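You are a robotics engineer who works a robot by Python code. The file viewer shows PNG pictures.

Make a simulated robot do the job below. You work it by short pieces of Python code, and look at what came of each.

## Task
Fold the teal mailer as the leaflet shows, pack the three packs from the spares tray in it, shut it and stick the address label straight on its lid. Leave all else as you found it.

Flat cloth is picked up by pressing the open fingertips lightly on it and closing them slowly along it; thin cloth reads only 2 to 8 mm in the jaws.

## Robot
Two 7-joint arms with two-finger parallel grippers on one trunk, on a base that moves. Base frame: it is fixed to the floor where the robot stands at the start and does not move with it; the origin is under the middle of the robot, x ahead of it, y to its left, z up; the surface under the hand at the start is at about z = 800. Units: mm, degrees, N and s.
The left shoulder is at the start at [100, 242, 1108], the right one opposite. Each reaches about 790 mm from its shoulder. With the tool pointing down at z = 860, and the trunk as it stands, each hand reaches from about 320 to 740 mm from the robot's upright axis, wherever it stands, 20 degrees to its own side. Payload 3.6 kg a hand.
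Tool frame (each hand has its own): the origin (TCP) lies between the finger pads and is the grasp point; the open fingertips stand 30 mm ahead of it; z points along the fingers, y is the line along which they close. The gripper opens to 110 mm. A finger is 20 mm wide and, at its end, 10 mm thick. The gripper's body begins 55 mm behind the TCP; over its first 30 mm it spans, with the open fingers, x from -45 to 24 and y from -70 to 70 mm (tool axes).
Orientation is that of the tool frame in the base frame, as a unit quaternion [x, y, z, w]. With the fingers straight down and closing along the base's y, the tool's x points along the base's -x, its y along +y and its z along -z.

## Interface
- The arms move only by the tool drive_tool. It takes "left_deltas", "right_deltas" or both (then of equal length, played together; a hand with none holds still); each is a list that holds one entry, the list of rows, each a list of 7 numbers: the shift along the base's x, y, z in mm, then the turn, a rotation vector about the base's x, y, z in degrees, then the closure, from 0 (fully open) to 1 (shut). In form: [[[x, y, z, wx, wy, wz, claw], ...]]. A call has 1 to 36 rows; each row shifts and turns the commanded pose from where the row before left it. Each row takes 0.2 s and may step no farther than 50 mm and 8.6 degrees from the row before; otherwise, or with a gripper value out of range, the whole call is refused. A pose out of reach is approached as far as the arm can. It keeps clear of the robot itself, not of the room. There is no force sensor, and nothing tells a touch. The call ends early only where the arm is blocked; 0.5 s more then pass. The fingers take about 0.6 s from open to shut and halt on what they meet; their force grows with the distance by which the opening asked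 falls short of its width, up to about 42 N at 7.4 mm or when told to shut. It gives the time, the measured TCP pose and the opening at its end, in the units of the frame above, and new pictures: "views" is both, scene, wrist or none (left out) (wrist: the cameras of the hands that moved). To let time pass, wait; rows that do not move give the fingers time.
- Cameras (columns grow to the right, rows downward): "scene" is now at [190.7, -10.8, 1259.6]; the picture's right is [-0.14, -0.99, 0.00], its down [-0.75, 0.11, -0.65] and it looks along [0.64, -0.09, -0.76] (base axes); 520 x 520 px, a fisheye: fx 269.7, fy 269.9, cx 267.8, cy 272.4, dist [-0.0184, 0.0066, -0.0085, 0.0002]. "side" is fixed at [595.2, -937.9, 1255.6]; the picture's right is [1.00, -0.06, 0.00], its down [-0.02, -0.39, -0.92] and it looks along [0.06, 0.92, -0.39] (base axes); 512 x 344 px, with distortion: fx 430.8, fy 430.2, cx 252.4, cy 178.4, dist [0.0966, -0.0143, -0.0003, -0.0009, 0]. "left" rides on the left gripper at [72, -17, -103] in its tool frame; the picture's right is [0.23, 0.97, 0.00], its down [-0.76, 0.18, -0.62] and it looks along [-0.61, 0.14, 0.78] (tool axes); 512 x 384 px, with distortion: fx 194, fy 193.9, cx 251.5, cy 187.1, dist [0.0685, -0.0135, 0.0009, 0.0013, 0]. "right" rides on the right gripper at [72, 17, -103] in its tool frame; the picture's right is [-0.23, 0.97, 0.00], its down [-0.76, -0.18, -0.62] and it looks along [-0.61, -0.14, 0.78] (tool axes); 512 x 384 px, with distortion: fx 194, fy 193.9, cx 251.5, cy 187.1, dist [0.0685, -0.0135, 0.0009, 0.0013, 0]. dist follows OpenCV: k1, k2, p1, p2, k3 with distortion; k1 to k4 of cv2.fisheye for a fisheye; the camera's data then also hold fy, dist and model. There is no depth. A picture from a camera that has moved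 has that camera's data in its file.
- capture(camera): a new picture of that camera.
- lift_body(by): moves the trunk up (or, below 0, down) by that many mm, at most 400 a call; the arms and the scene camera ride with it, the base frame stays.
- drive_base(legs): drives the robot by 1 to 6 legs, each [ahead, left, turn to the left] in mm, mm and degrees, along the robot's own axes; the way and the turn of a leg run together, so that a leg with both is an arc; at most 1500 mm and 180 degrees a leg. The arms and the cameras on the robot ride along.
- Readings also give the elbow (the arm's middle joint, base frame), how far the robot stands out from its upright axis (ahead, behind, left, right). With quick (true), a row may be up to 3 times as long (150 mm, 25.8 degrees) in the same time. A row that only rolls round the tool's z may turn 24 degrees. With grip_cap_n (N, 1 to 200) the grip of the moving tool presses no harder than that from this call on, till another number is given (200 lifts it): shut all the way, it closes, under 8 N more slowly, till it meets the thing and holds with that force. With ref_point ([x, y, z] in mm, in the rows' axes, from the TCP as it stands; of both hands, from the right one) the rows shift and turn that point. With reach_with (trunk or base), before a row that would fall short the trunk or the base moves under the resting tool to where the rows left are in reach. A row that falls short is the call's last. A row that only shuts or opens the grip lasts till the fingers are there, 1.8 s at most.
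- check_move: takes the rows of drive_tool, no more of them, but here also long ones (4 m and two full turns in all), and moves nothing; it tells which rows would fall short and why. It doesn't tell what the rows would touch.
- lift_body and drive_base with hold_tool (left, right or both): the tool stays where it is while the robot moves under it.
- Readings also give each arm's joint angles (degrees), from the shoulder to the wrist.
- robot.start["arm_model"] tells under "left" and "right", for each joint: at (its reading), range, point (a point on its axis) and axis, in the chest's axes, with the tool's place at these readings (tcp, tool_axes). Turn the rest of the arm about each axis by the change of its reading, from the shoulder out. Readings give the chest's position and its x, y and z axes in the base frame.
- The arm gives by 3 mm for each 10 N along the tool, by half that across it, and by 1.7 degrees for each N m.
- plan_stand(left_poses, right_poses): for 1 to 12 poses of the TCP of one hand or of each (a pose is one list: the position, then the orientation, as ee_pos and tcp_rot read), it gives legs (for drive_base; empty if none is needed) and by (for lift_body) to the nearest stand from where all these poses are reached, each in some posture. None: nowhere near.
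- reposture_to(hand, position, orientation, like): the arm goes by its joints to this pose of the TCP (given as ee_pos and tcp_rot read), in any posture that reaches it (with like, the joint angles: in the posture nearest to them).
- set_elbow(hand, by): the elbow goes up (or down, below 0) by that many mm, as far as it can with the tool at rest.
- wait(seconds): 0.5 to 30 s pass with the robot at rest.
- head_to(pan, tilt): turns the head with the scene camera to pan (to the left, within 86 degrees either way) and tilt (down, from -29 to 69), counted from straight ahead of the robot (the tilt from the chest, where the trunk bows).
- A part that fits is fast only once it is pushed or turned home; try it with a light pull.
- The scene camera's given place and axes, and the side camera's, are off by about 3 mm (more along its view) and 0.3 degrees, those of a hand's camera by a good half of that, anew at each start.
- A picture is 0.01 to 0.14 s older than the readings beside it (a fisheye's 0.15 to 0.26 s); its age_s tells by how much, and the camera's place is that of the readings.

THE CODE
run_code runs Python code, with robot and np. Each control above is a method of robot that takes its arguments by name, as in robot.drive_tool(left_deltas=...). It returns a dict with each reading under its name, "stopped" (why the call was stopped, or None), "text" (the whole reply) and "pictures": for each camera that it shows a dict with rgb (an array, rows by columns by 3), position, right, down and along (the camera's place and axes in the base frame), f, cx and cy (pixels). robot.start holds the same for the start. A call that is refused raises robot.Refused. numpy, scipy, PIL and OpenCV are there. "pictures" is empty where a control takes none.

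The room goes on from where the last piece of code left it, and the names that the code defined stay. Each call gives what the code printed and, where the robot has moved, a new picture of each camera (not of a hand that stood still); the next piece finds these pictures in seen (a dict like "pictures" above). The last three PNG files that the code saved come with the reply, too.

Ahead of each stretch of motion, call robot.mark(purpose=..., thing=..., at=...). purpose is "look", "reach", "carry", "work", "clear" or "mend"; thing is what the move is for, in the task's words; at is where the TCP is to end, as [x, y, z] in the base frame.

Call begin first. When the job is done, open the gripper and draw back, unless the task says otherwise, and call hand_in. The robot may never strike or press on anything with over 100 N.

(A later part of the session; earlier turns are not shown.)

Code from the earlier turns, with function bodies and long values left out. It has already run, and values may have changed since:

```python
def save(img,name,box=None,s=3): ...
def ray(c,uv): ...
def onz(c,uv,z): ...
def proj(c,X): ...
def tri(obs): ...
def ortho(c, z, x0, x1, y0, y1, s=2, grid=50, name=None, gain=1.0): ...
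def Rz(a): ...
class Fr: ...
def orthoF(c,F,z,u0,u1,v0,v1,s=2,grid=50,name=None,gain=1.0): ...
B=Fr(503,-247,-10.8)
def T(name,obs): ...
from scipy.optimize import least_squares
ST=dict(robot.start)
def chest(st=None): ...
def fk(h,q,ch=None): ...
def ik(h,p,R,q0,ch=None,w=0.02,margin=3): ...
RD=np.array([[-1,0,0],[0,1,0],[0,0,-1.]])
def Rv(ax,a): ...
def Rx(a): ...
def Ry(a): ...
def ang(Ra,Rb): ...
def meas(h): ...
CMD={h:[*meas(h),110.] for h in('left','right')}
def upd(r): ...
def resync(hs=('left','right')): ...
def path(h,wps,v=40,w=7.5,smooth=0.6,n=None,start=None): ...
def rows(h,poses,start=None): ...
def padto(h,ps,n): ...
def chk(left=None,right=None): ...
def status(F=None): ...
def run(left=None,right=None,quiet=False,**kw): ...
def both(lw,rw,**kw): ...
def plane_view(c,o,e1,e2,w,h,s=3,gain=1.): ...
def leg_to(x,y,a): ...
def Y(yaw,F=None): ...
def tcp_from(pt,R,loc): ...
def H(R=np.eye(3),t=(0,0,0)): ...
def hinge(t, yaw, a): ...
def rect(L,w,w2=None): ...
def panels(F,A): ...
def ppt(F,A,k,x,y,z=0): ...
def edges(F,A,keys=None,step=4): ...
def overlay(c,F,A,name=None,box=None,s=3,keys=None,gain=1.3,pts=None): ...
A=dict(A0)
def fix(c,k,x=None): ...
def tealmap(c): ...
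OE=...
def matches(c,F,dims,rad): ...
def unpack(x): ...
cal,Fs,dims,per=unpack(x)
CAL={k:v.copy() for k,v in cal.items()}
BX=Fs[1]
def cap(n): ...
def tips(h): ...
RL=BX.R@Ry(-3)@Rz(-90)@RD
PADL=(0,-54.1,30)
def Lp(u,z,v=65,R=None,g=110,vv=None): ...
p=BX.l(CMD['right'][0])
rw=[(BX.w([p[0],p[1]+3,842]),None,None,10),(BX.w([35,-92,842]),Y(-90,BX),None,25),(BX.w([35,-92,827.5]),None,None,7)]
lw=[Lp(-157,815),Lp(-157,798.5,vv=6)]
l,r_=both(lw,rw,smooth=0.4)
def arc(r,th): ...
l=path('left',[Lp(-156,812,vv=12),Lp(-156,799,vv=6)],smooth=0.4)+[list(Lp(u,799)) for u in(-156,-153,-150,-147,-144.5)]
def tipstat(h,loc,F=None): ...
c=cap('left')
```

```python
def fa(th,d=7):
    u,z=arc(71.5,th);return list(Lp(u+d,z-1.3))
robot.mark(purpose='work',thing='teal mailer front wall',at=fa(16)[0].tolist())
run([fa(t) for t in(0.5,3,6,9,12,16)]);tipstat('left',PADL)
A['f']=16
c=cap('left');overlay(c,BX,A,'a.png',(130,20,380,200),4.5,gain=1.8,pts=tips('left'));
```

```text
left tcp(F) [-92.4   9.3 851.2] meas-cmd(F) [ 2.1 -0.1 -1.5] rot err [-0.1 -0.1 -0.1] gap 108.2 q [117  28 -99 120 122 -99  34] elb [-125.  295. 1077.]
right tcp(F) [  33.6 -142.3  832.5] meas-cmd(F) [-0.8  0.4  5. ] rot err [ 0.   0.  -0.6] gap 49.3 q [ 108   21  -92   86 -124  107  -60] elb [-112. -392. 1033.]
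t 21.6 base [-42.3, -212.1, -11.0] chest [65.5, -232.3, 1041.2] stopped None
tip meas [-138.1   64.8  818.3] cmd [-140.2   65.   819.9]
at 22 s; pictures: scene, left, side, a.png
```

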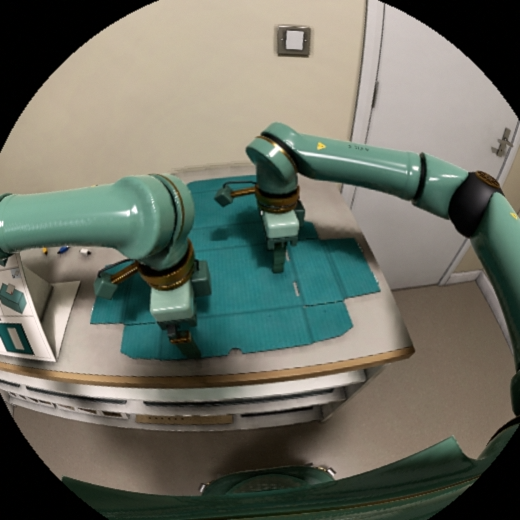

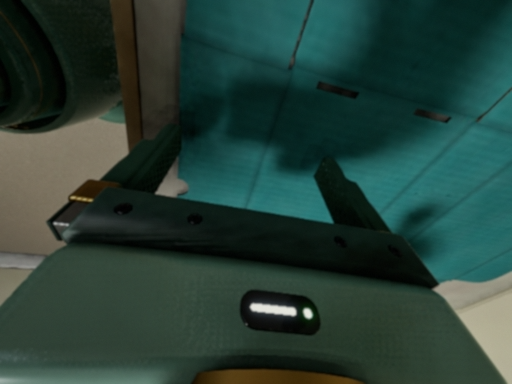

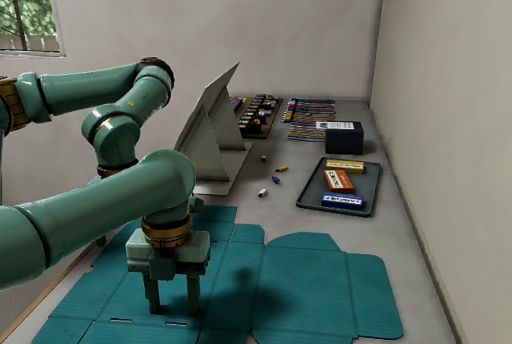

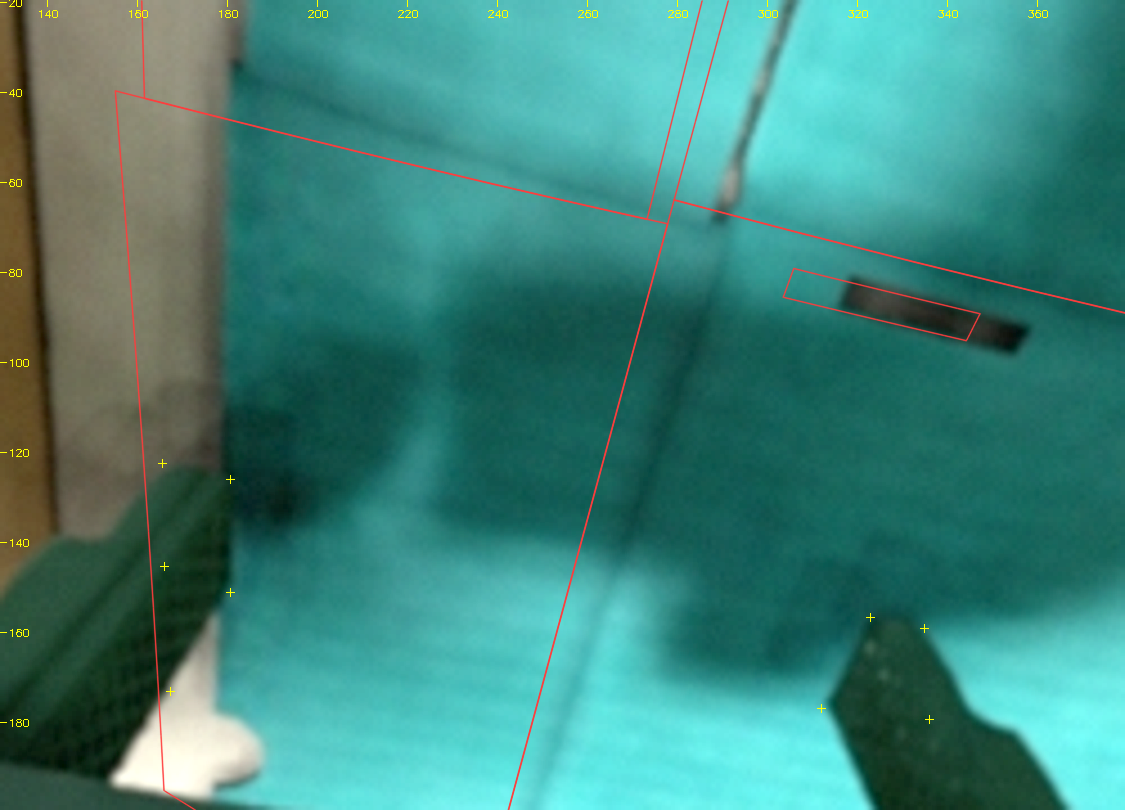

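```python
OE_ALL=list(OE);DIMS=dims.copy()
def fitflat(F,cams,use=range(8),rads=(12,7,4),sel=None):
    global OE
    OE=[e for e in OE_ALL if e[3] in use and (sel is None or sel(e))]
    for rad in rads:
        MA=[[np.array([m[i] for m in M]) for i in range(5)] for M in [matches(c,F,DIMS,rad) for c in cams]]
        def res(x):
            G=Fr(F.o[0]+x[0],F.o[1]+x[1],F.a+x[2]);r=[x*0.01]
            for c,M in zip(cams,MA):
                if len(M[0]):
                    pp=M[0]+M[1]*DIMS[M[2]][:,None]
                    r.append(((proj(c,G.w(np.c_[pp,np.full(len(pp),802.5)]))-M[3])*M[4]).sum(1))
            return np.concatenate(r)
        s=least_squares(res,np.zeros(3),loss='soft_l1');F=Fr(F.o[0]+s.x[0],F.o[1]+s.x[1],F.a+s.x[2])
    print('fit',B.l(F.o)[:2],round(F.a,2),[len(M[0]) for M in MA],round(np.median(abs(s.fun)),2));return F
A['f']=0
BX=fitflat(BX,[cap('scene'),cap('side')])
print(BX.l(meas('right')[0]))
p=B.l(CMD['right'][0])
rw=[(B.w([p[0]-70,p[1],827.5]),None,None,12)]
lw=[(B.w([-150,15,880]),None,None)]
l,r_=both(lw,rw);chk(l,r_)
robot.mark(purpose='work',thing='teal mailer',at=rw[0][0].tolist())
run(l,r_)
G=Fr(*(BX.o[:2]+(B.R@[-38,0,0])[:2]),BX.a)
orthoF(cap('scene'),B,803,-260,400,-380,320,1.5,name='a.png',gain=1.3);
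```

```text
fit [  1.5 -52.7] -10.4 [62, 52] 0.22
[ 31.4 -89.9 832.5]
check: every row is in reach
left tcp(F) [-147.7   16.1  878.4] meas-cmd(F) [ 2.3  1.1 -1.6] rot err [ 0.  -0.2 -0.1] gap 108.2 q [123  29 -98 131 127 -98  43] elb [-137.  302. 1107.]
right tcp(F) [ -35.7 -141.8  832.9] meas-cmd(F) [-0.1  0.9  5.4] rot err [ 0.1 -0.2 -0.4] gap 49.9 q [ 107   26  -91  105 -126  108  -48] elb [-121. -421. 1030.]
t 23.6 base [-42.4, -212.1, -11.0] chest [65.8, -232.4, 1041.2] stopped None
at 24 s; pictures: scene, right, left, side, a.png
```

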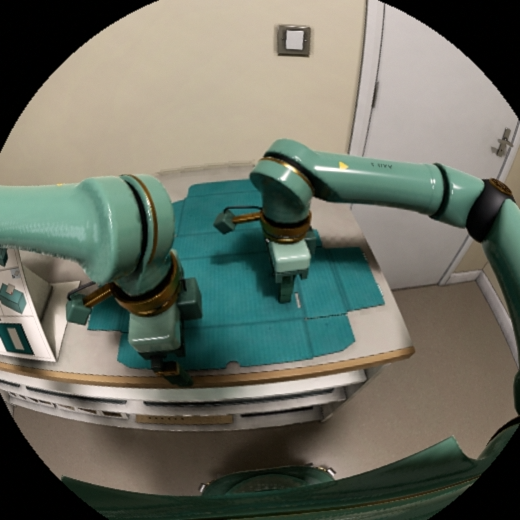

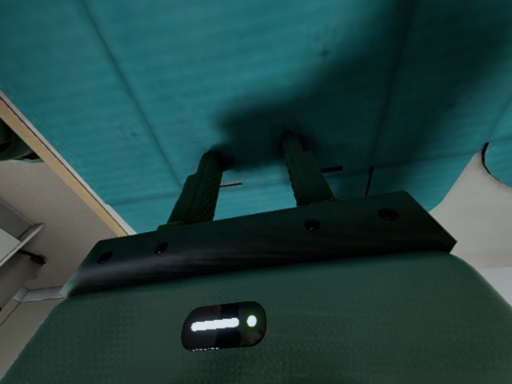

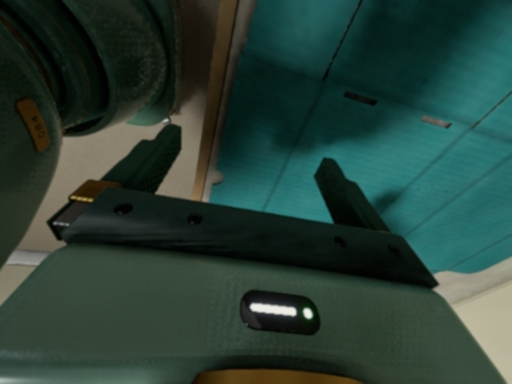

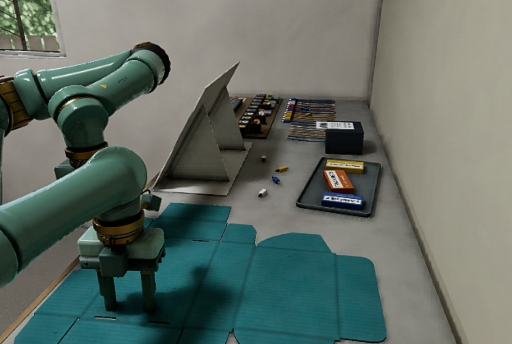

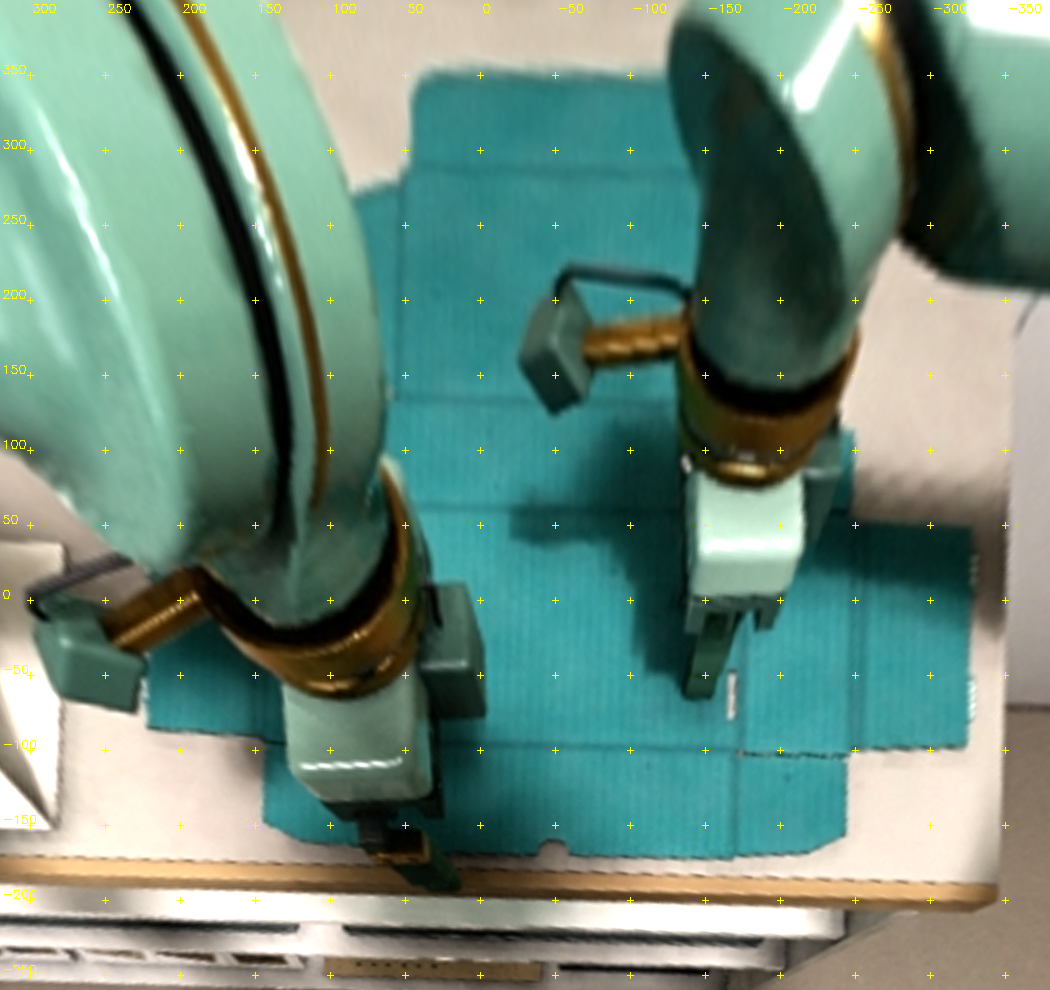

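```python
p=B.w([-18,-50,0]);BX=fitflat(Fr(p[0],p[1],-11.5),[cap('scene'),cap('side')])
c=cap('left');print('edge in left cam',BX.l(onz(c,[(222,130)],803)))
overlay(c,BX,A,'b.png',(130,0,460,230),3,gain=1.6)
def RLt(t): return BX.R@Ry(-t)@Rz(-90)@RD
def Lp(u,z,t=3,v=27,g=110,vv=None):
    R=RLt(t);w=(tcp_from(BX.w([u,v,z]),R,PADL),R,g)
    return w+(vv,) if vv else w
p=BX.l(CMD['right'][0])
rw=[(BX.w([p[0],p[1],845]),None,None,12),(BX.w([68,-75,845]),Y(-90,BX),110,30),(BX.w([68,-75,824.5]),None,None,7)]
lw=[Lp(-157,815),Lp(-156,799,vv=6)]
l,r_=both(lw,rw,smooth=0.4);chk(l,r_)
robot.mark(purpose='mend',thing='teal mailer front wall',at=Lp(-139,799,6)[0].tolist())
run(l,r_,quiet=True)
run([list(Lp(u,799,t)) for u,t in((-153,3),(-150,3),(-146,4),(-142,5.3),(-139,6.3))]);tipstat('left',PADL)
c=cap('left');overlay(c,BX,A,'a.png',(130,20,380,200),4,gain=1.8,pts=tips('left'));
```

```text
fit [-19.7 -52. ] -12.14 [54, 55] 0.3
edge in left cam [[-153.1   59.8  803. ]]
check: every row is in reach
left tcp(F) [-115.3  -21.4  835.8] meas-cmd(F) [-7.8  1.6  1. ] rot err [ 0.4  1.6 -0.4] gap 110.1 q [ 116   22 -100  121  118  -97   37] elb [-113.  265. 1070.]
right tcp(F) [  45.2 -128.4  832.6] meas-cmd(F) [-1.4  0.2  8.1] rot err [ 0.1 -0.1 -0. ] gap 109.6 q [ 107   17  -92   81 -124  107  -59] elb [-108. -373. 1032.]
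t 26.8 base [-42.5, -212.0, -11.0] chest [64.2, -232.0, 1040.6] stopped None
tip meas [-147.8   28.9  801.5] cmd [-139.   27.  799.]
at 27 s; pictures: scene, right, left, side, b.png, a.png
```

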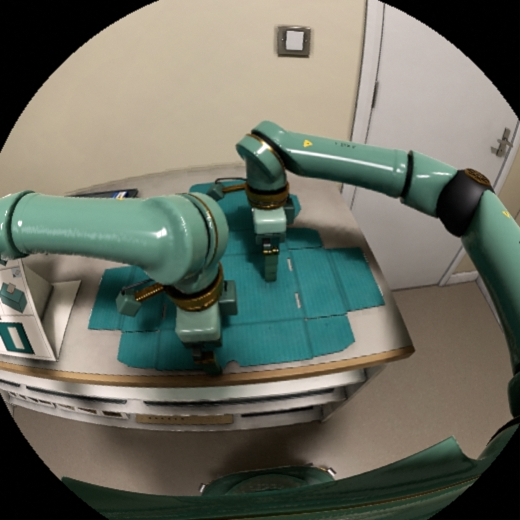

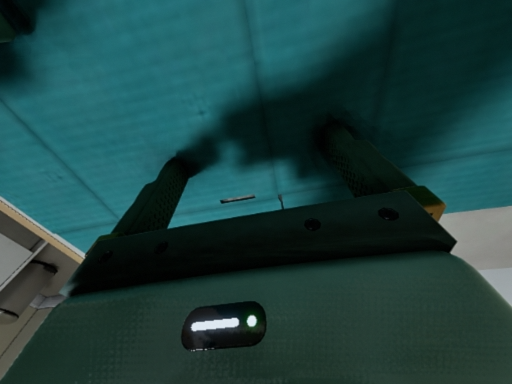

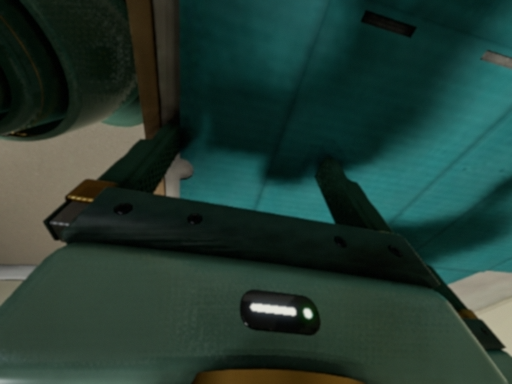

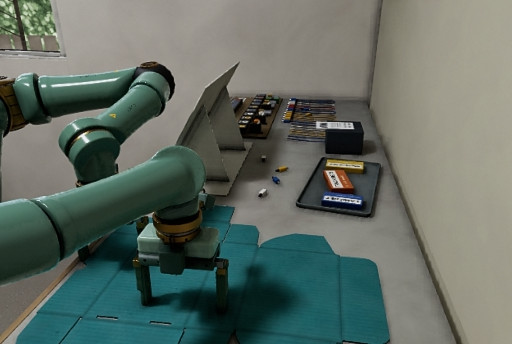

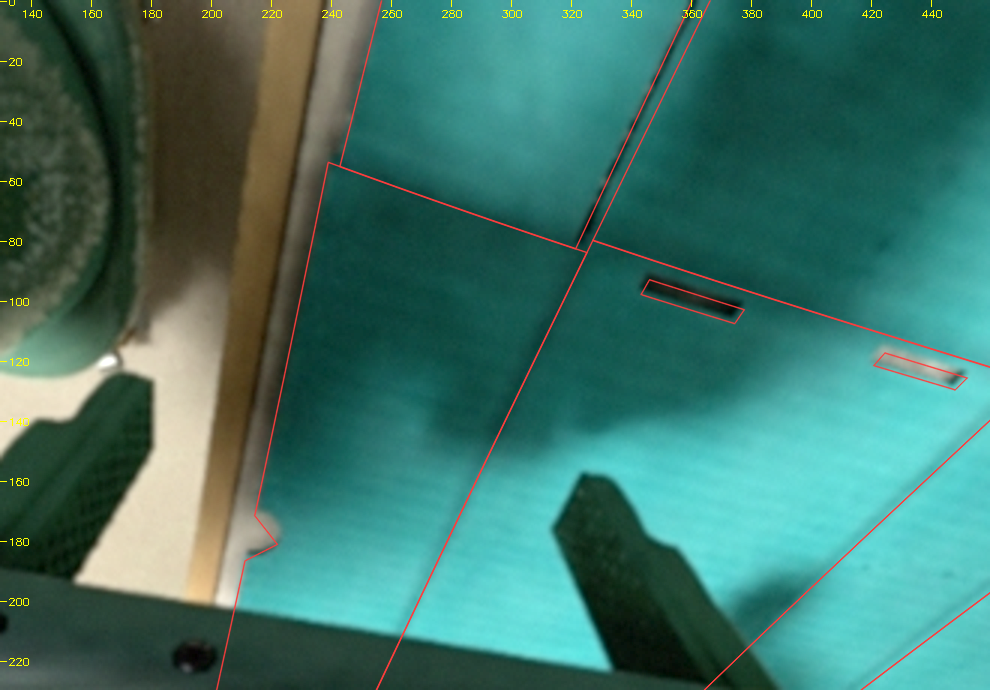

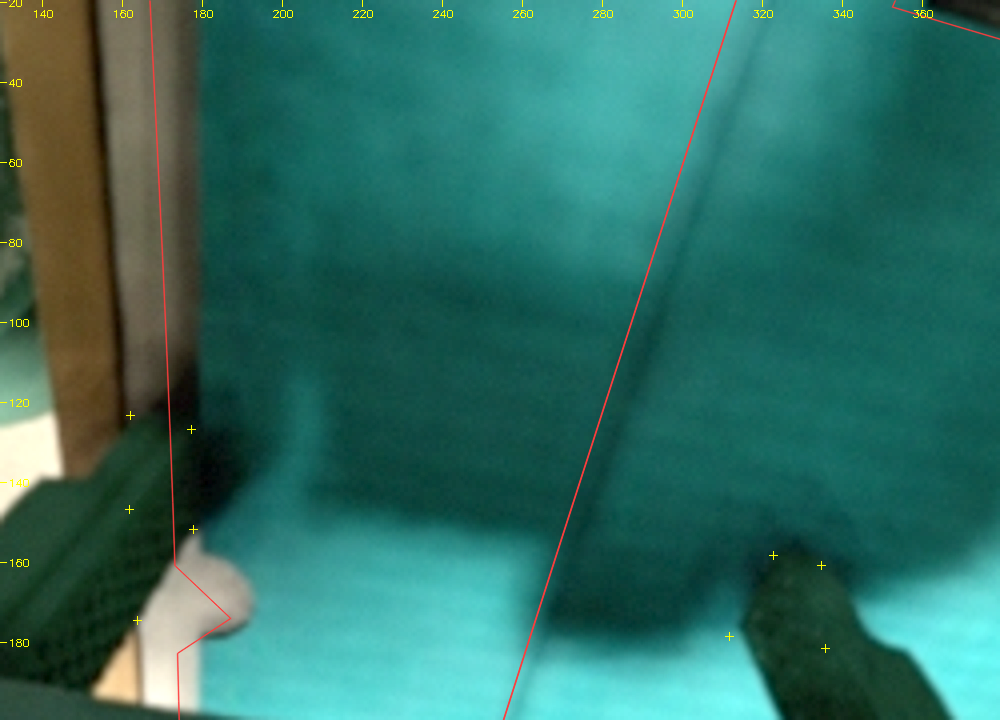

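```python
l=[]
for th,d in((2,11),(6,12),(10,13),(15,14)):
    u,z=arc(70,th);l.append(list(Lp(u+d,z-1.5,6.3)))
robot.mark(purpose='work',thing='teal mailer front wall',at=l[-1][0].tolist())
run(l);tipstat('left',PADL)
c=cap('left');overlay(c,BX,A,'a.png',(130,20,380,200),4,gain=1.8,pts=tips('left'));
```

```text
left tcp(F) [-106.5  -22.   851.9] meas-cmd(F) [-5.8  1.1 -2. ] rot err [ 0.6  1.1 -0.8] gap 110.1 q [118  22 -99 120 121 -98  36] elb [-116.  261. 1085.]
right tcp(F) [  46.7 -128.6  832.8] meas-cmd(F) [ 0.2 -0.   8.3] rot err [ 0.   0.  -0.2] gap 110.1 q [ 107   17  -92   81 -124  107  -59] elb [-105. -374. 1032.]
t 27.8 base [-42.3, -212.1, -11.0] chest [64.5, -231.7, 1041.4] stopped None
tip meas [-138.6   29.   817.2] cmd [-132.1   27.   818.1]
at 28 s; pictures: scene, left, side, a.png
```

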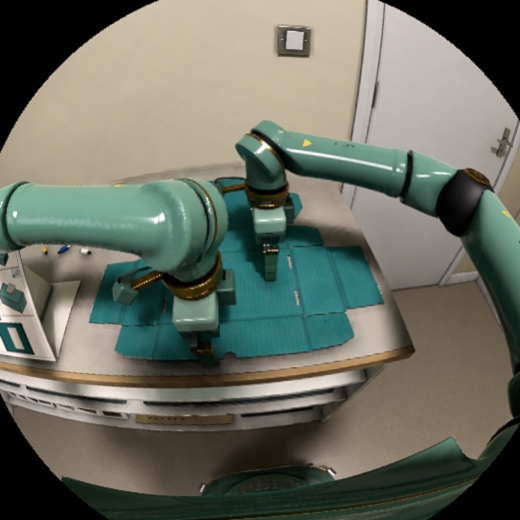

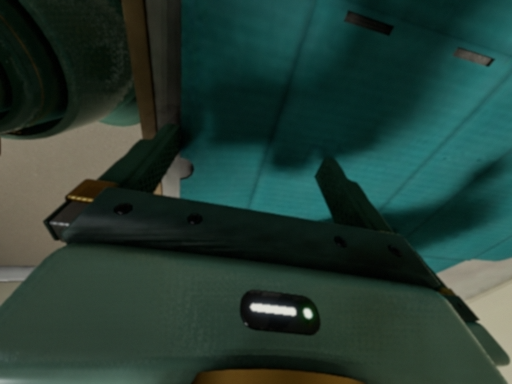

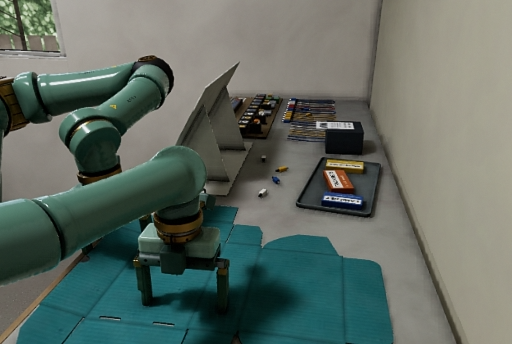

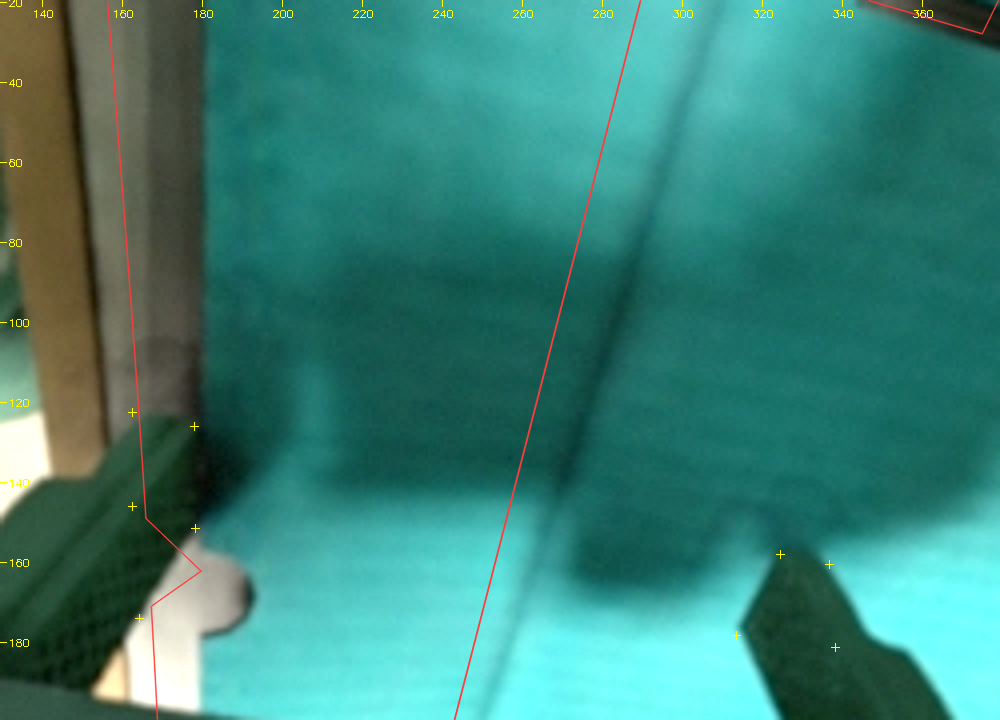

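```python
BXo=BX
nofront=lambda e:not(e[0][0]<-80)
hp=meas('right')[0];G=Fr(*(hp+Rz(-4)@(BX.o-hp))[:2],BX.a-4)
BX=fitflat(G,[cap('scene'),cap('side')],sel=nofront)
tipstat('left',PADL);A['f']=13
overlay(cap('left'),BX,A,'a.png',(130,0,460,230),3,gain=1.6);
```

```text
fit [-10.2 -52.5] -13.36 [34, 36] 0.22
tip meas [-148.7   26.1  817.2] cmd [-142.1   24.3  818.1]
at 28 s; pictures: a.png
```

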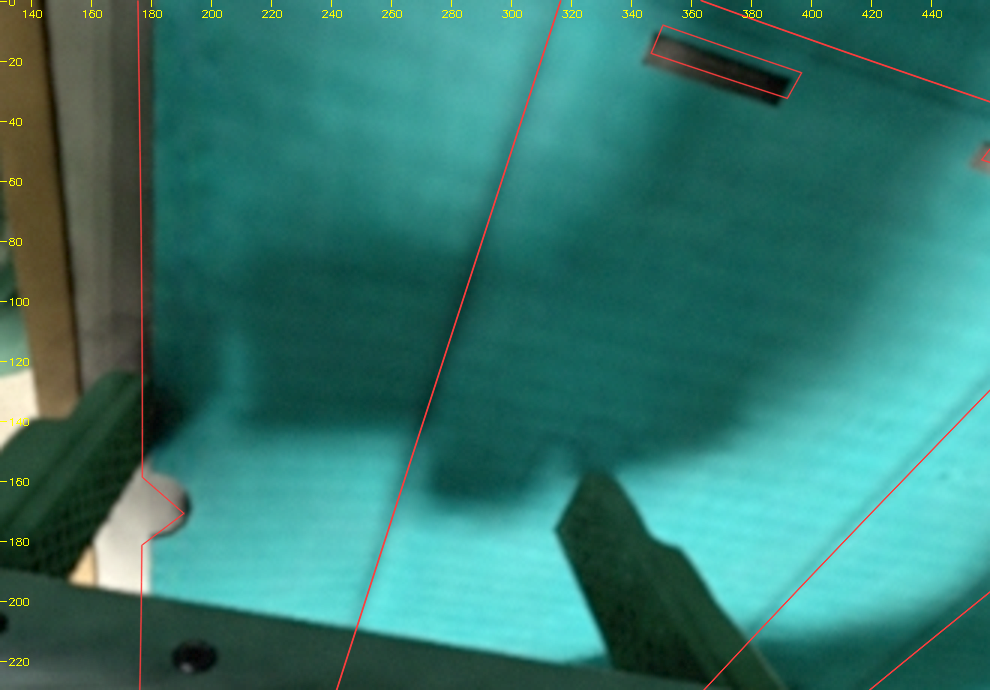

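```python
l=[]
for th in range(19,106,6):
    t=np.interp(th,[15,40,85],[6.3,9,25]);r=np.interp(th,[15,45,90],[65,66,67.5]);du=np.interp(th,[15,40],[1,3])
    u,z=arc(r,th);l.append(list(Lp(u+du,z,t,v=25)))
chk(l)
robot.mark(purpose='work',thing='teal mailer front wall',at=l[-1][0].tolist())
run(l);tipstat('left',PADL)
A['f']=100
overlay(cap('left'),BX,A,'a.png',(100,0,460,230),3,gain=1.6);
```

```text
check: every row is in reach
left tcp(F) [-34.5 -27.1 915.3] meas-cmd(F) [-1.5 -0.6 -2. ] rot err [ 0.3  0.5 -0.2] gap 108.9 q [ 124   22  -96  117  110 -102   35] elb [-120.  268. 1115.]
right tcp(F) [  46.8 -128.5  832.7] meas-cmd(F) [0.2 0.1 8.2] rot err [ 0.1  0.1 -0.3] gap 110.1 q [ 107   17  -92   81 -124  107  -59] elb [-105. -374. 1032.]
t 31.2 base [-42.4, -212.1, -11.0] chest [64.3, -231.2, 1041.9] stopped None
tip meas [-62.2  24.8 865.6] cmd [-60.3  25.  867.3]
at 31 s; pictures: scene, left, side, a.png
```

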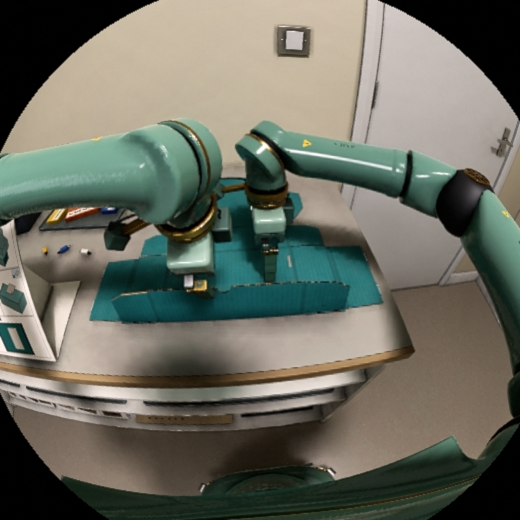

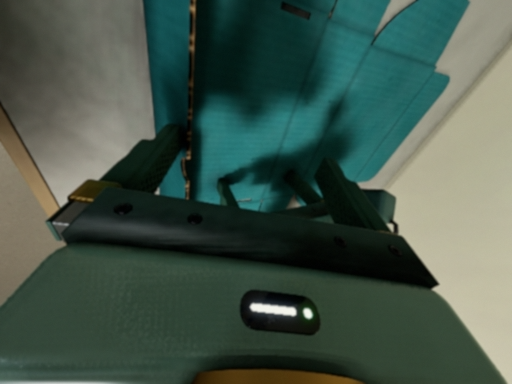

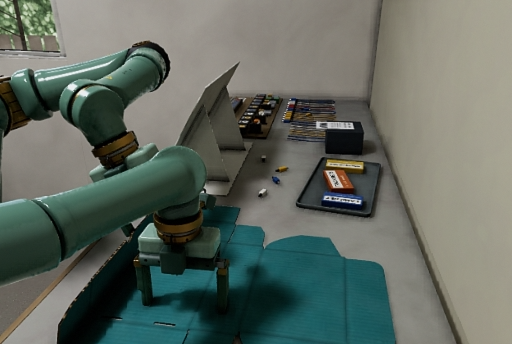

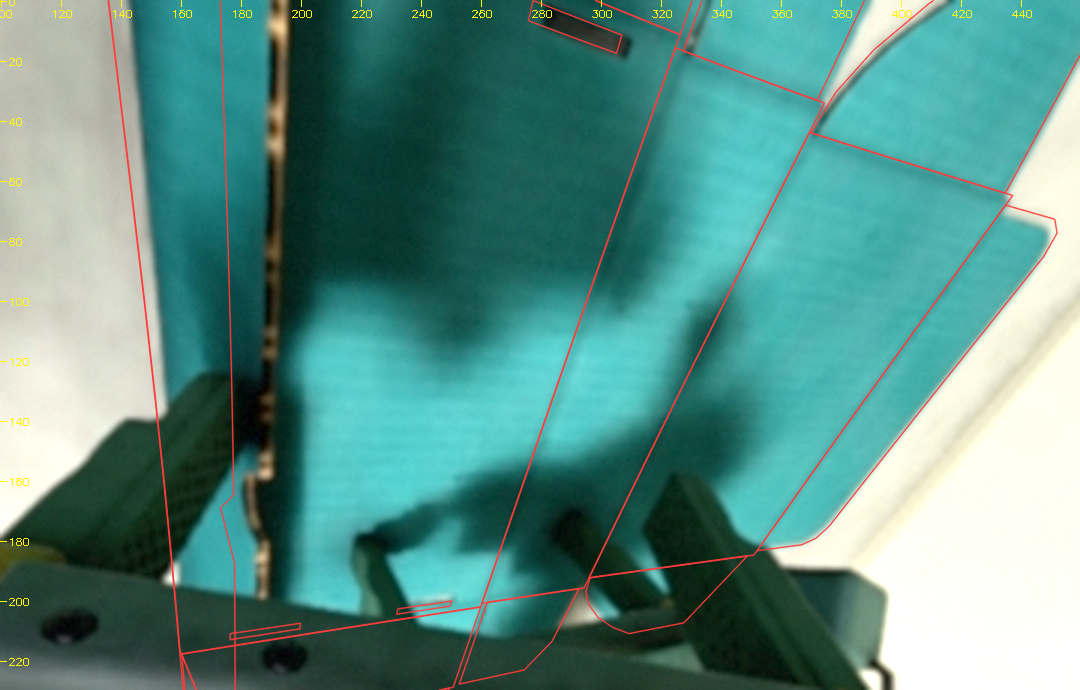

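```python
from scipy.optimize import minimize_scalar
def angfit(c,F,A,key,seg,px,lo=-30,hi=190,var=None):
    var=var or key
    def d(a):
        A2=dict(A);A2[var]=a;M=panels(F,A2)[key][0]
        X=np.array([(M@np.array([*(np.array(seg[0])*(1-t)+np.array(seg[1])*t),0,1.]))[:3] for t in np.linspace(0,1,120)])
        uv=proj(c,X);return np.nanmin(np.r_[np.linalg.norm(uv-px,axis=1),999])
    aa=np.arange(lo,hi,1.);e=[d(a) for a in aa];i=int(np.argmin(e))
    s=minimize_scalar(d,bounds=(aa[i]-1,aa[i]+1),method='bounded');return round(s.x,1),round(s.fun,1)
BX=fitflat(BX,[cap('scene'),cap('side')],sel=nofront)
c=cap('left');print(angfit(c,BX,A,'f',[(73.5,-120),(73.5,0)],(190.5,80),60,140))
print(angfit(cap('scene'),BX,A,'f',[(73.5,20),(73.5,120)],(280,284.5),60,140))
tipstat('left',PADL)
l=[list(Lp(*arc(66,th),25,v=25)) for th in(92,82,72,62,54)]
robot.mark(purpose='work',thing='teal mailer front wall',at=l[-1][0].tolist())
run(l);tipstat('left',PADL)
A['f']=75
overlay(cap('left'),BX,A,'a.png',(100,0,460,230),3,gain=1.6);
```

```text
code14:34: RuntimeWarning: divide by zero encountered in scalar divide
  if not(1-a[0]/a[1]>0.4 and a[2]/a[1]>0.93 and 1-b[0]/b[1]<0.1 and b.mean()>60):continue
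fit [ -6.9 -52.8] -13.91 [40, 36] 0.21
(np.float64(103.3), np.float64(0.3))
(np.float64(96.0), np.float64(0.1))
tip meas [-65.8  24.2 865.6] cmd [-63.9  24.5 867.3]
left tcp(F) [-85.9 -21.2 903.3] meas-cmd(F) [ 0.5  2.3 -1.6] rot err [ 0.2 -0.1 -0. ] gap 108.4 q [ 126   22  -98  128  110 -102   46] elb [-125.  265. 1124.]
right tcp(F) [  46.8 -128.5  832.7] meas-cmd(F) [0.2 0.1 8.2] rot err [ 0.1  0.1 -0.3] gap 110.1 q [ 107   17  -92   81 -124  107  -59] elb [-105. -374. 1032.]
t 32.6 base [-42.3, -212.1, -11.0] chest [64.5, -231.2, 1041.9] stopped None
tip meas [-116.9   27.5  853.2] cmd [-117.3   25.   854.9]
at 33 s; pictures: scene, left, side, a.png
```

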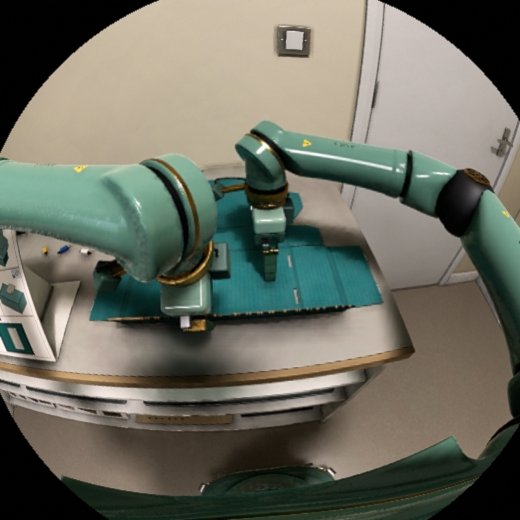

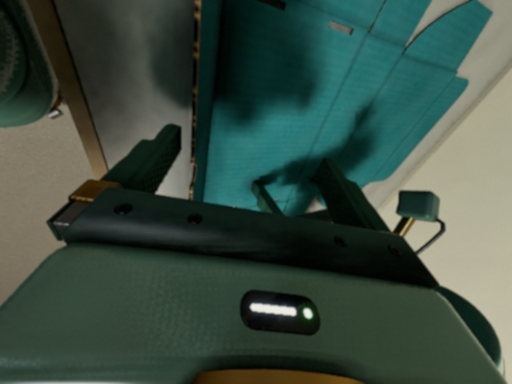

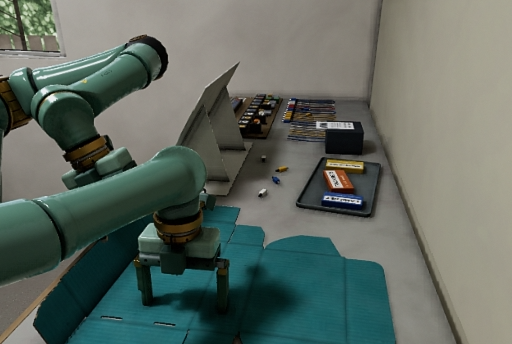

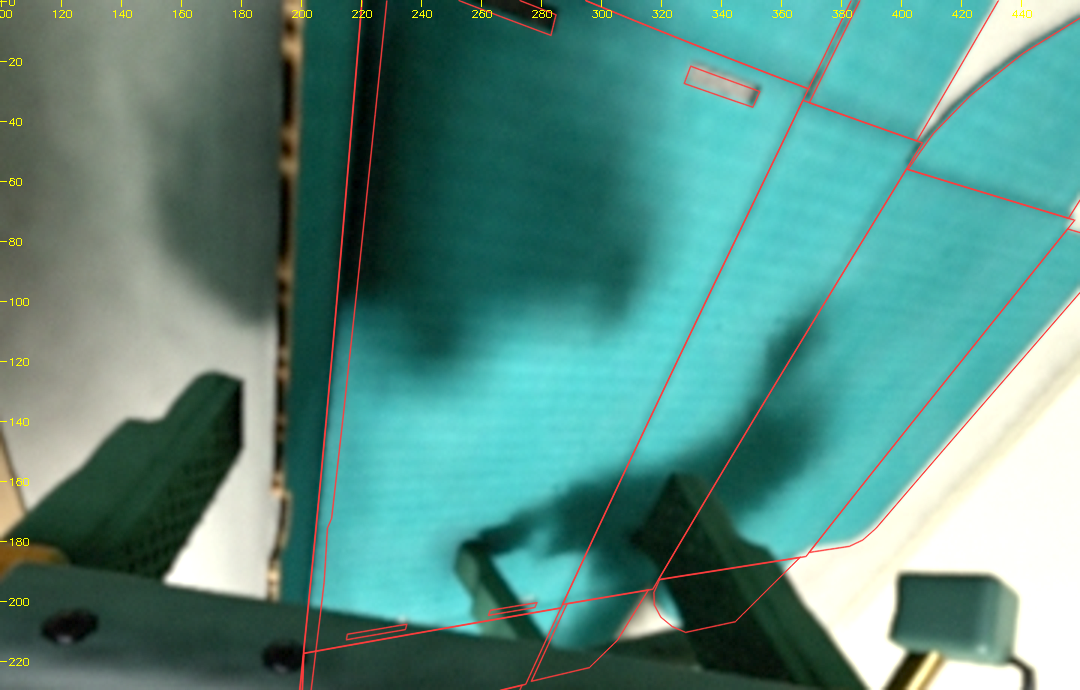

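```python
import warnings;warnings.filterwarnings('ignore')
c=cap('left');a=angfit(c,BX,A,'f',[(73.5,-120),(73.5,0)],(194.3,80),30,140);print(a)
A['f']=a[0]
overlay(cap('scene'),BX,A,'a.png',(80,230,400,360),3.8,gain=1.4)
overlay(cap('side'),BX,A,'b.png',(10,200,250,344),5,gain=1.6)
overlay(cap('right'),BX,A,'c.png',(0,0,320,260),3,gain=1.6);
```

```text
(np.float64(64.2), np.float64(0.3))
at 33 s; pictures: a.png, b.png, c.png
```

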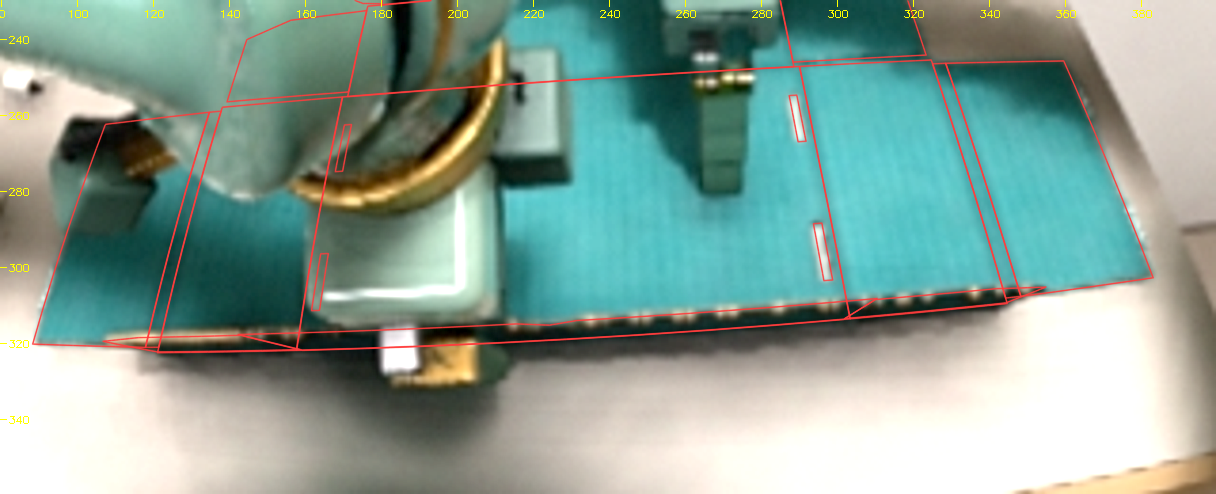

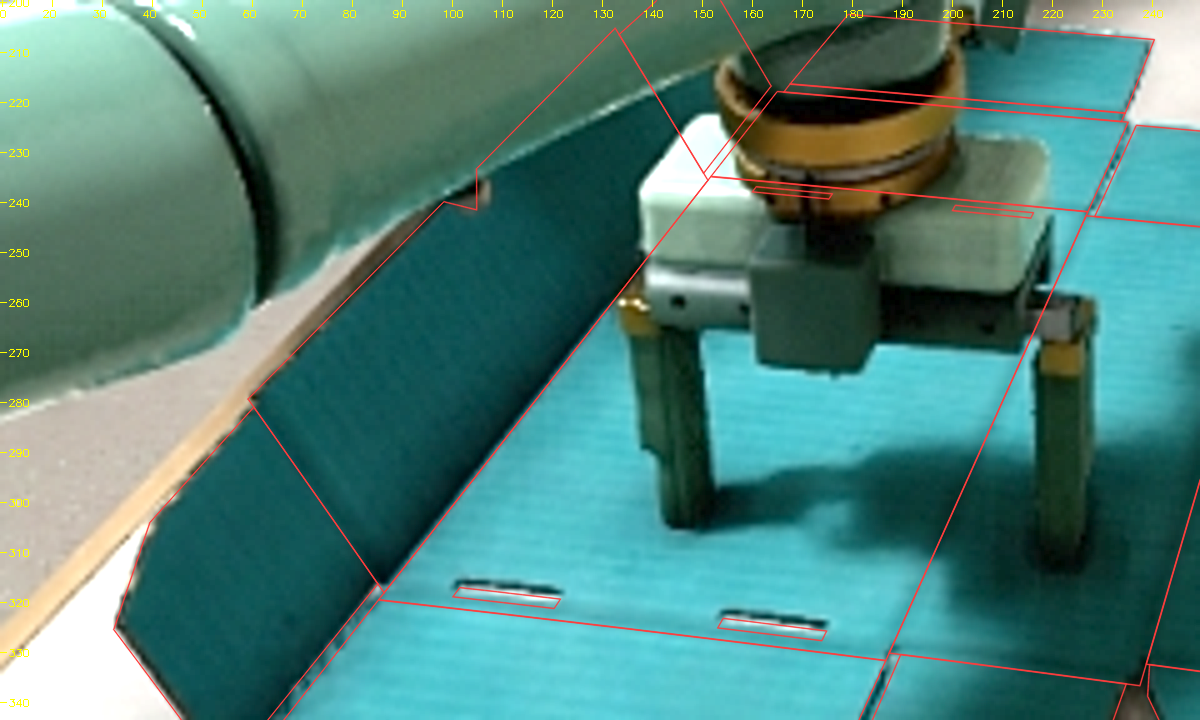

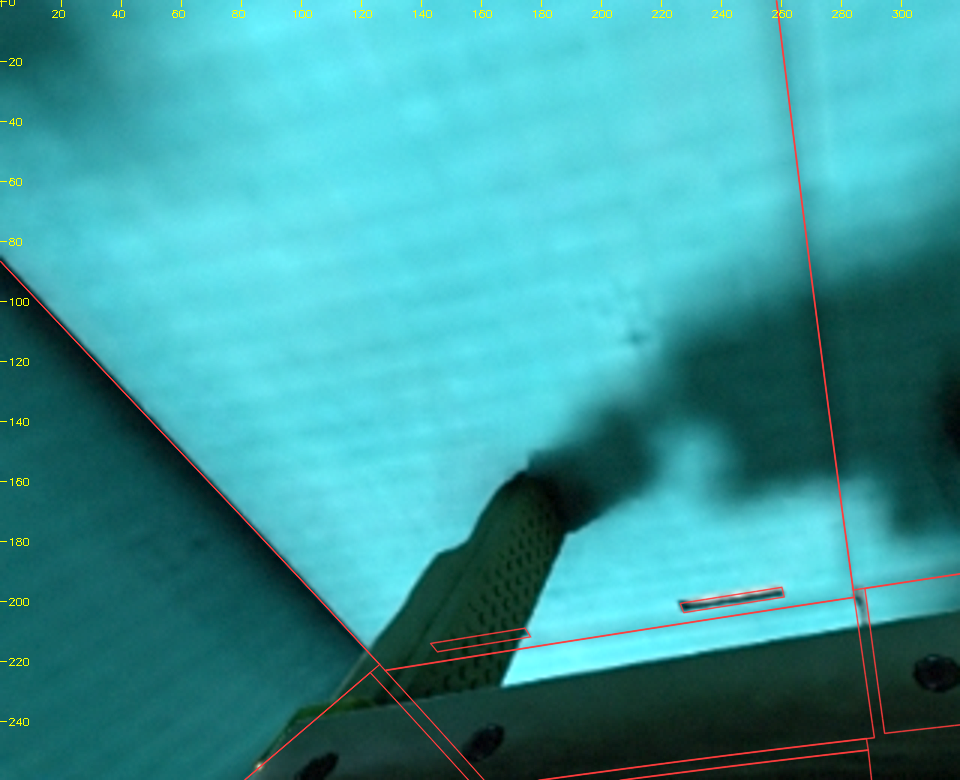

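```python
l=[list(Lp(*arc(r,th),25,v=v)) for th,r,v in((54,64,40),(58,63,55),(70,64,58),(85,64,58),(100,64,58),(112,64,58),(122,64,58),(129,64,58))]
chk(l)
robot.mark(purpose='work',thing='teal mailer front wall',at=l[-1][0].tolist())
run(l,quiet=True);tipstat('left',PADL);cF=cap('left');cFs=cap('side')
l=[list(Lp(*arc(r,th),25,v=58)) for th,r in((120,64),(105,65),(90,67),(76,70))]
run(l);tipstat('left',PADL)
A['f']=130;overlay(cF,BX,A,'a.png',(100,0,360,230),3,gain=1.6)
A['f']=90;overlay(cap('left'),BX,A,'b.png',(100,0,360,230),3,gain=1.6)
overlay(cap('side'),BX,A,'c.png',(10,200,250,344),4,gain=1.6);
```

```text
check: every row is in reach
tip meas [-38.8  59.1 851. ] cmd [-38.2  58.  851.2]
left tcp(F) [-60.8   8.3 917.1] meas-cmd(F) [ 1.9  0.  -2.4] rot err [ 0.1 -0.3 -0.1] gap 108.4 q [ 125   29  -97  127  110 -102   38] elb [-134.  299. 1119.]
right tcp(F) [  46.8 -128.4  832.7] meas-cmd(F) [0.2 0.2 8.2] rot err [ 0.1  0.1 -0.3] gap 110.1 q [ 107   17  -92   81 -124  106  -59] elb [-104. -373. 1032.]
t 35.7 base [-42.3, -212.1, -11.0] chest [63.6, -231.1, 1043.9] stopped None
tip meas [-93.3  58.3 866.8] cmd [-95.4  58.  869.4]
at 36 s; pictures: scene, left, side, a.png, b.png, c.png
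```

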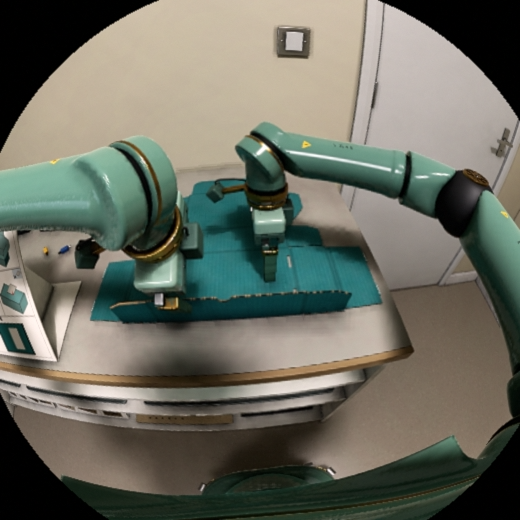

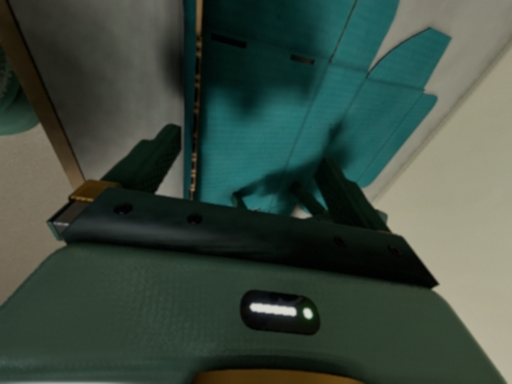

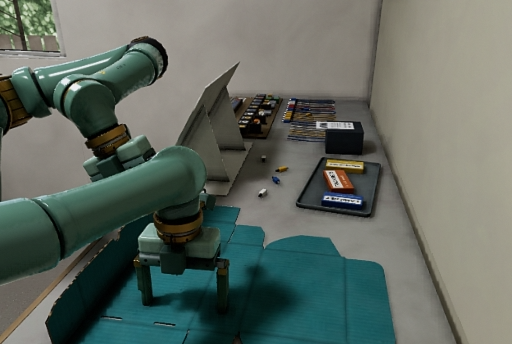

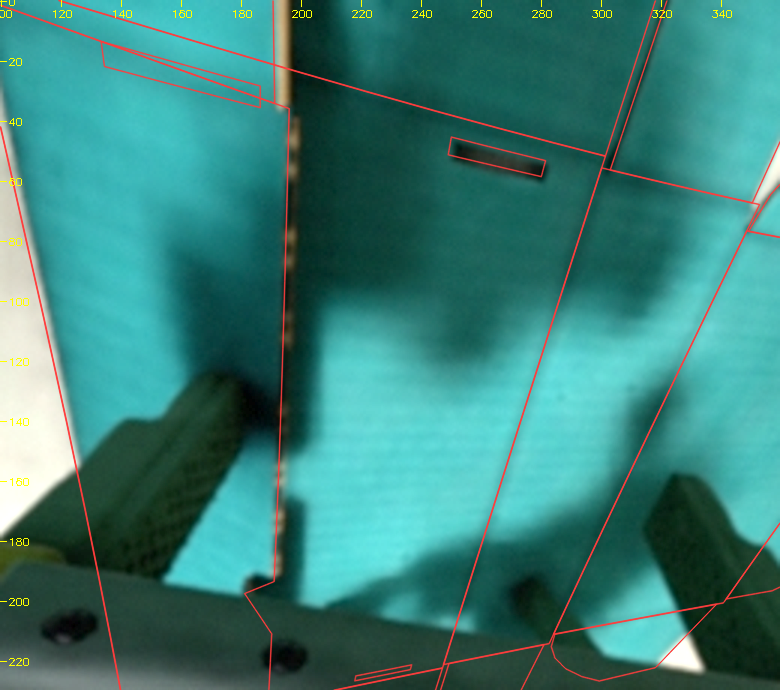

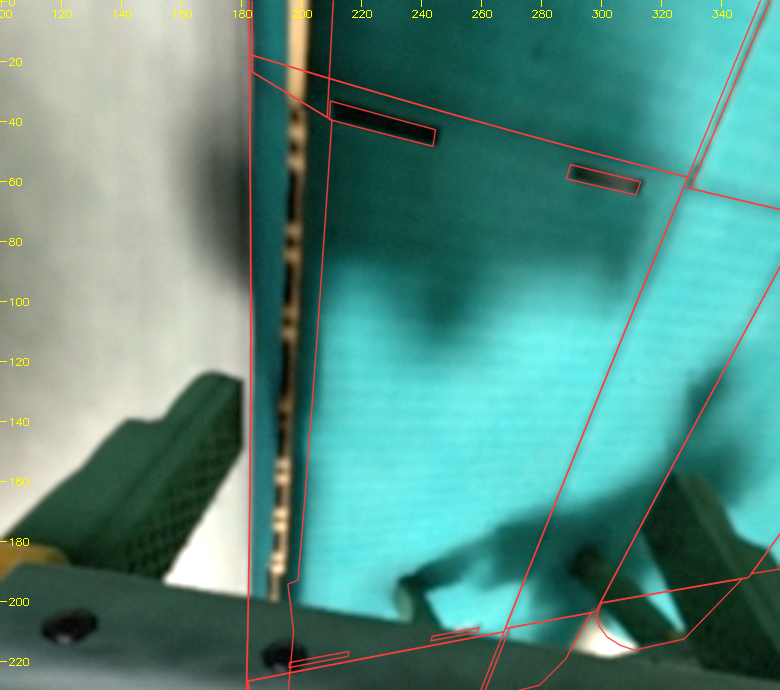

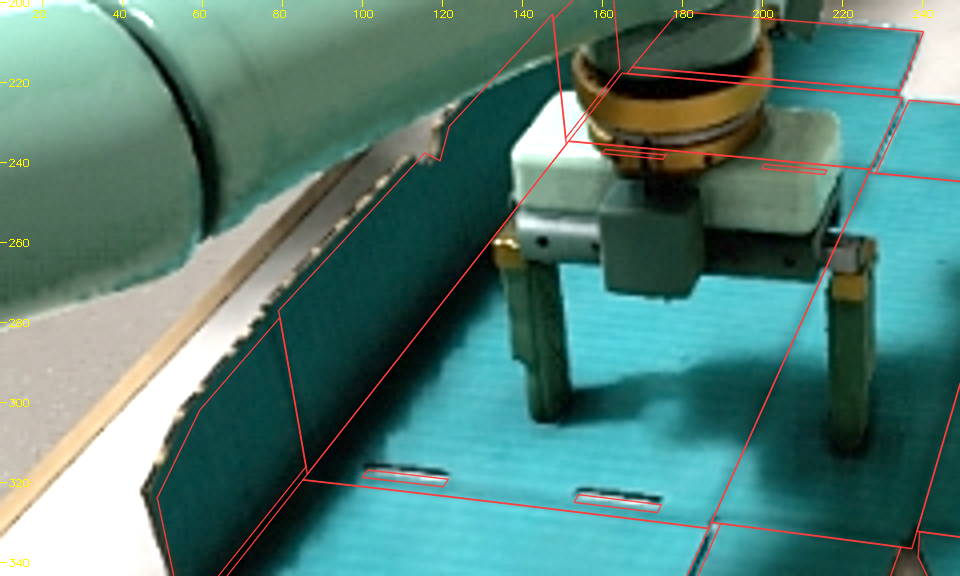

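```python
A['f']=85.5
c=cap('scene')
print('floor corner',B.l(onz(c,[(478,278),(500,300),(512,322),(440,280),(400,287)],0)))
print('table corner',B.l(onz(c,[(414,348),(322,160)],800)))
def tool(zdir,xhint,F=None):
    z=np.array(zdir,float);z/=np.linalg.norm(z);x=np.array(xhint,float);x-=z*(x@z);x/=np.linalg.norm(x)
    return (F or BX).R@np.stack([x,np.cross(z,x),z],1)
def sd(a): return np.sin(np.radians(a))
def cd(a): return np.cos(np.radians(a))
p=B.w([-77,-203+175,0]);G=Fr(p[0],p[1],-12)
def rod(G,u,v,z,psi=0,pit=0,g=0):
    R=tool([sd(psi)*cd(pit),cd(psi)*cd(pit),-sd(pit)],[0,0,1],G)
    return (tcp_from(G.w([u,v,z]),R,(0,0,30)),R,g)
wps=[(G.w([80,-200,930]),None,40),rod(G,180,-220,880,15,30),rod(G,215,-200,786,12,0),rod(G,215,-152,786,12,0),rod(G,215,-152,840,12,0),rod(G,190,-95,870,8,0),rod(G,90,-95,900,0,0),rod(G,20,-95,885,0,15)]
q=ST['right_joint angles']
ps=path('right',wps)
for i,(p,R,g) in enumerate(ps):
    q,e=ik('right',p,R,q)
    if i%3==0: print(i,G.l(p).round(),q.round(),round(e,1),G.l(fk('right',q)[2][3]).round())
chk(right=ps)
```

```text
floor corner [[  413.  -1750.8     0. ]
 [  188.1 -1858.      0. ]
 [   -7.8 -1860.1     0. ]
 [  456.2 -1351.6     0. ]
 [  454.3 -1005.      0. ]]
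table corner [[-194.3 -349.8  800. ]
 [ 463.1 -373.9  800. ]]
0 [ 121. -108.  835.] [ 107.   19.  -92.   83. -124.  107.  -59.] 0.0 [ -28. -356. 1035.]
3 [  89. -181.  910.] [ 116.   33.  -90.   97. -120.  114.  -62.] 0.0 [ -58. -431. 1078.]
6 [ 106. -212.  920.] [ 109.   45.  -80.   99. -113.  103.  -63.] 0.0 [ -88. -482. 1048.]
9 [ 139. -228.  908.] [  95.   51.  -68.   94. -100.   85.  -65.] 0.0 [-115. -509. 1000.]
12 [ 171. -243.  891.] [ 79.  51. -56.  85. -82.  71. -76.] 0.0 [-134. -512.  950.]
15 [ 198. -234.  819.] [  65.   38.  -45.   64.  -65.   75. -109.] 0.0 [-129. -462.  878.]
18 [ 208. -183.  808.] [  64.   28.  -43.   55.  -61.   76. -118.] 0.0 [-113. -415.  857.]
21 [ 170. -128.  874.] [  63.   32.  -44.   76.  -62.   66. -100.] 0.0 [-119. -430.  860.]
24 [  63. -125.  897.] [ 58.  45. -45. 104. -65.  58. -84.] 0.0 [-162. -490.  872.]
check: every row is in reach
at 36 s; pictures: scene, side
```

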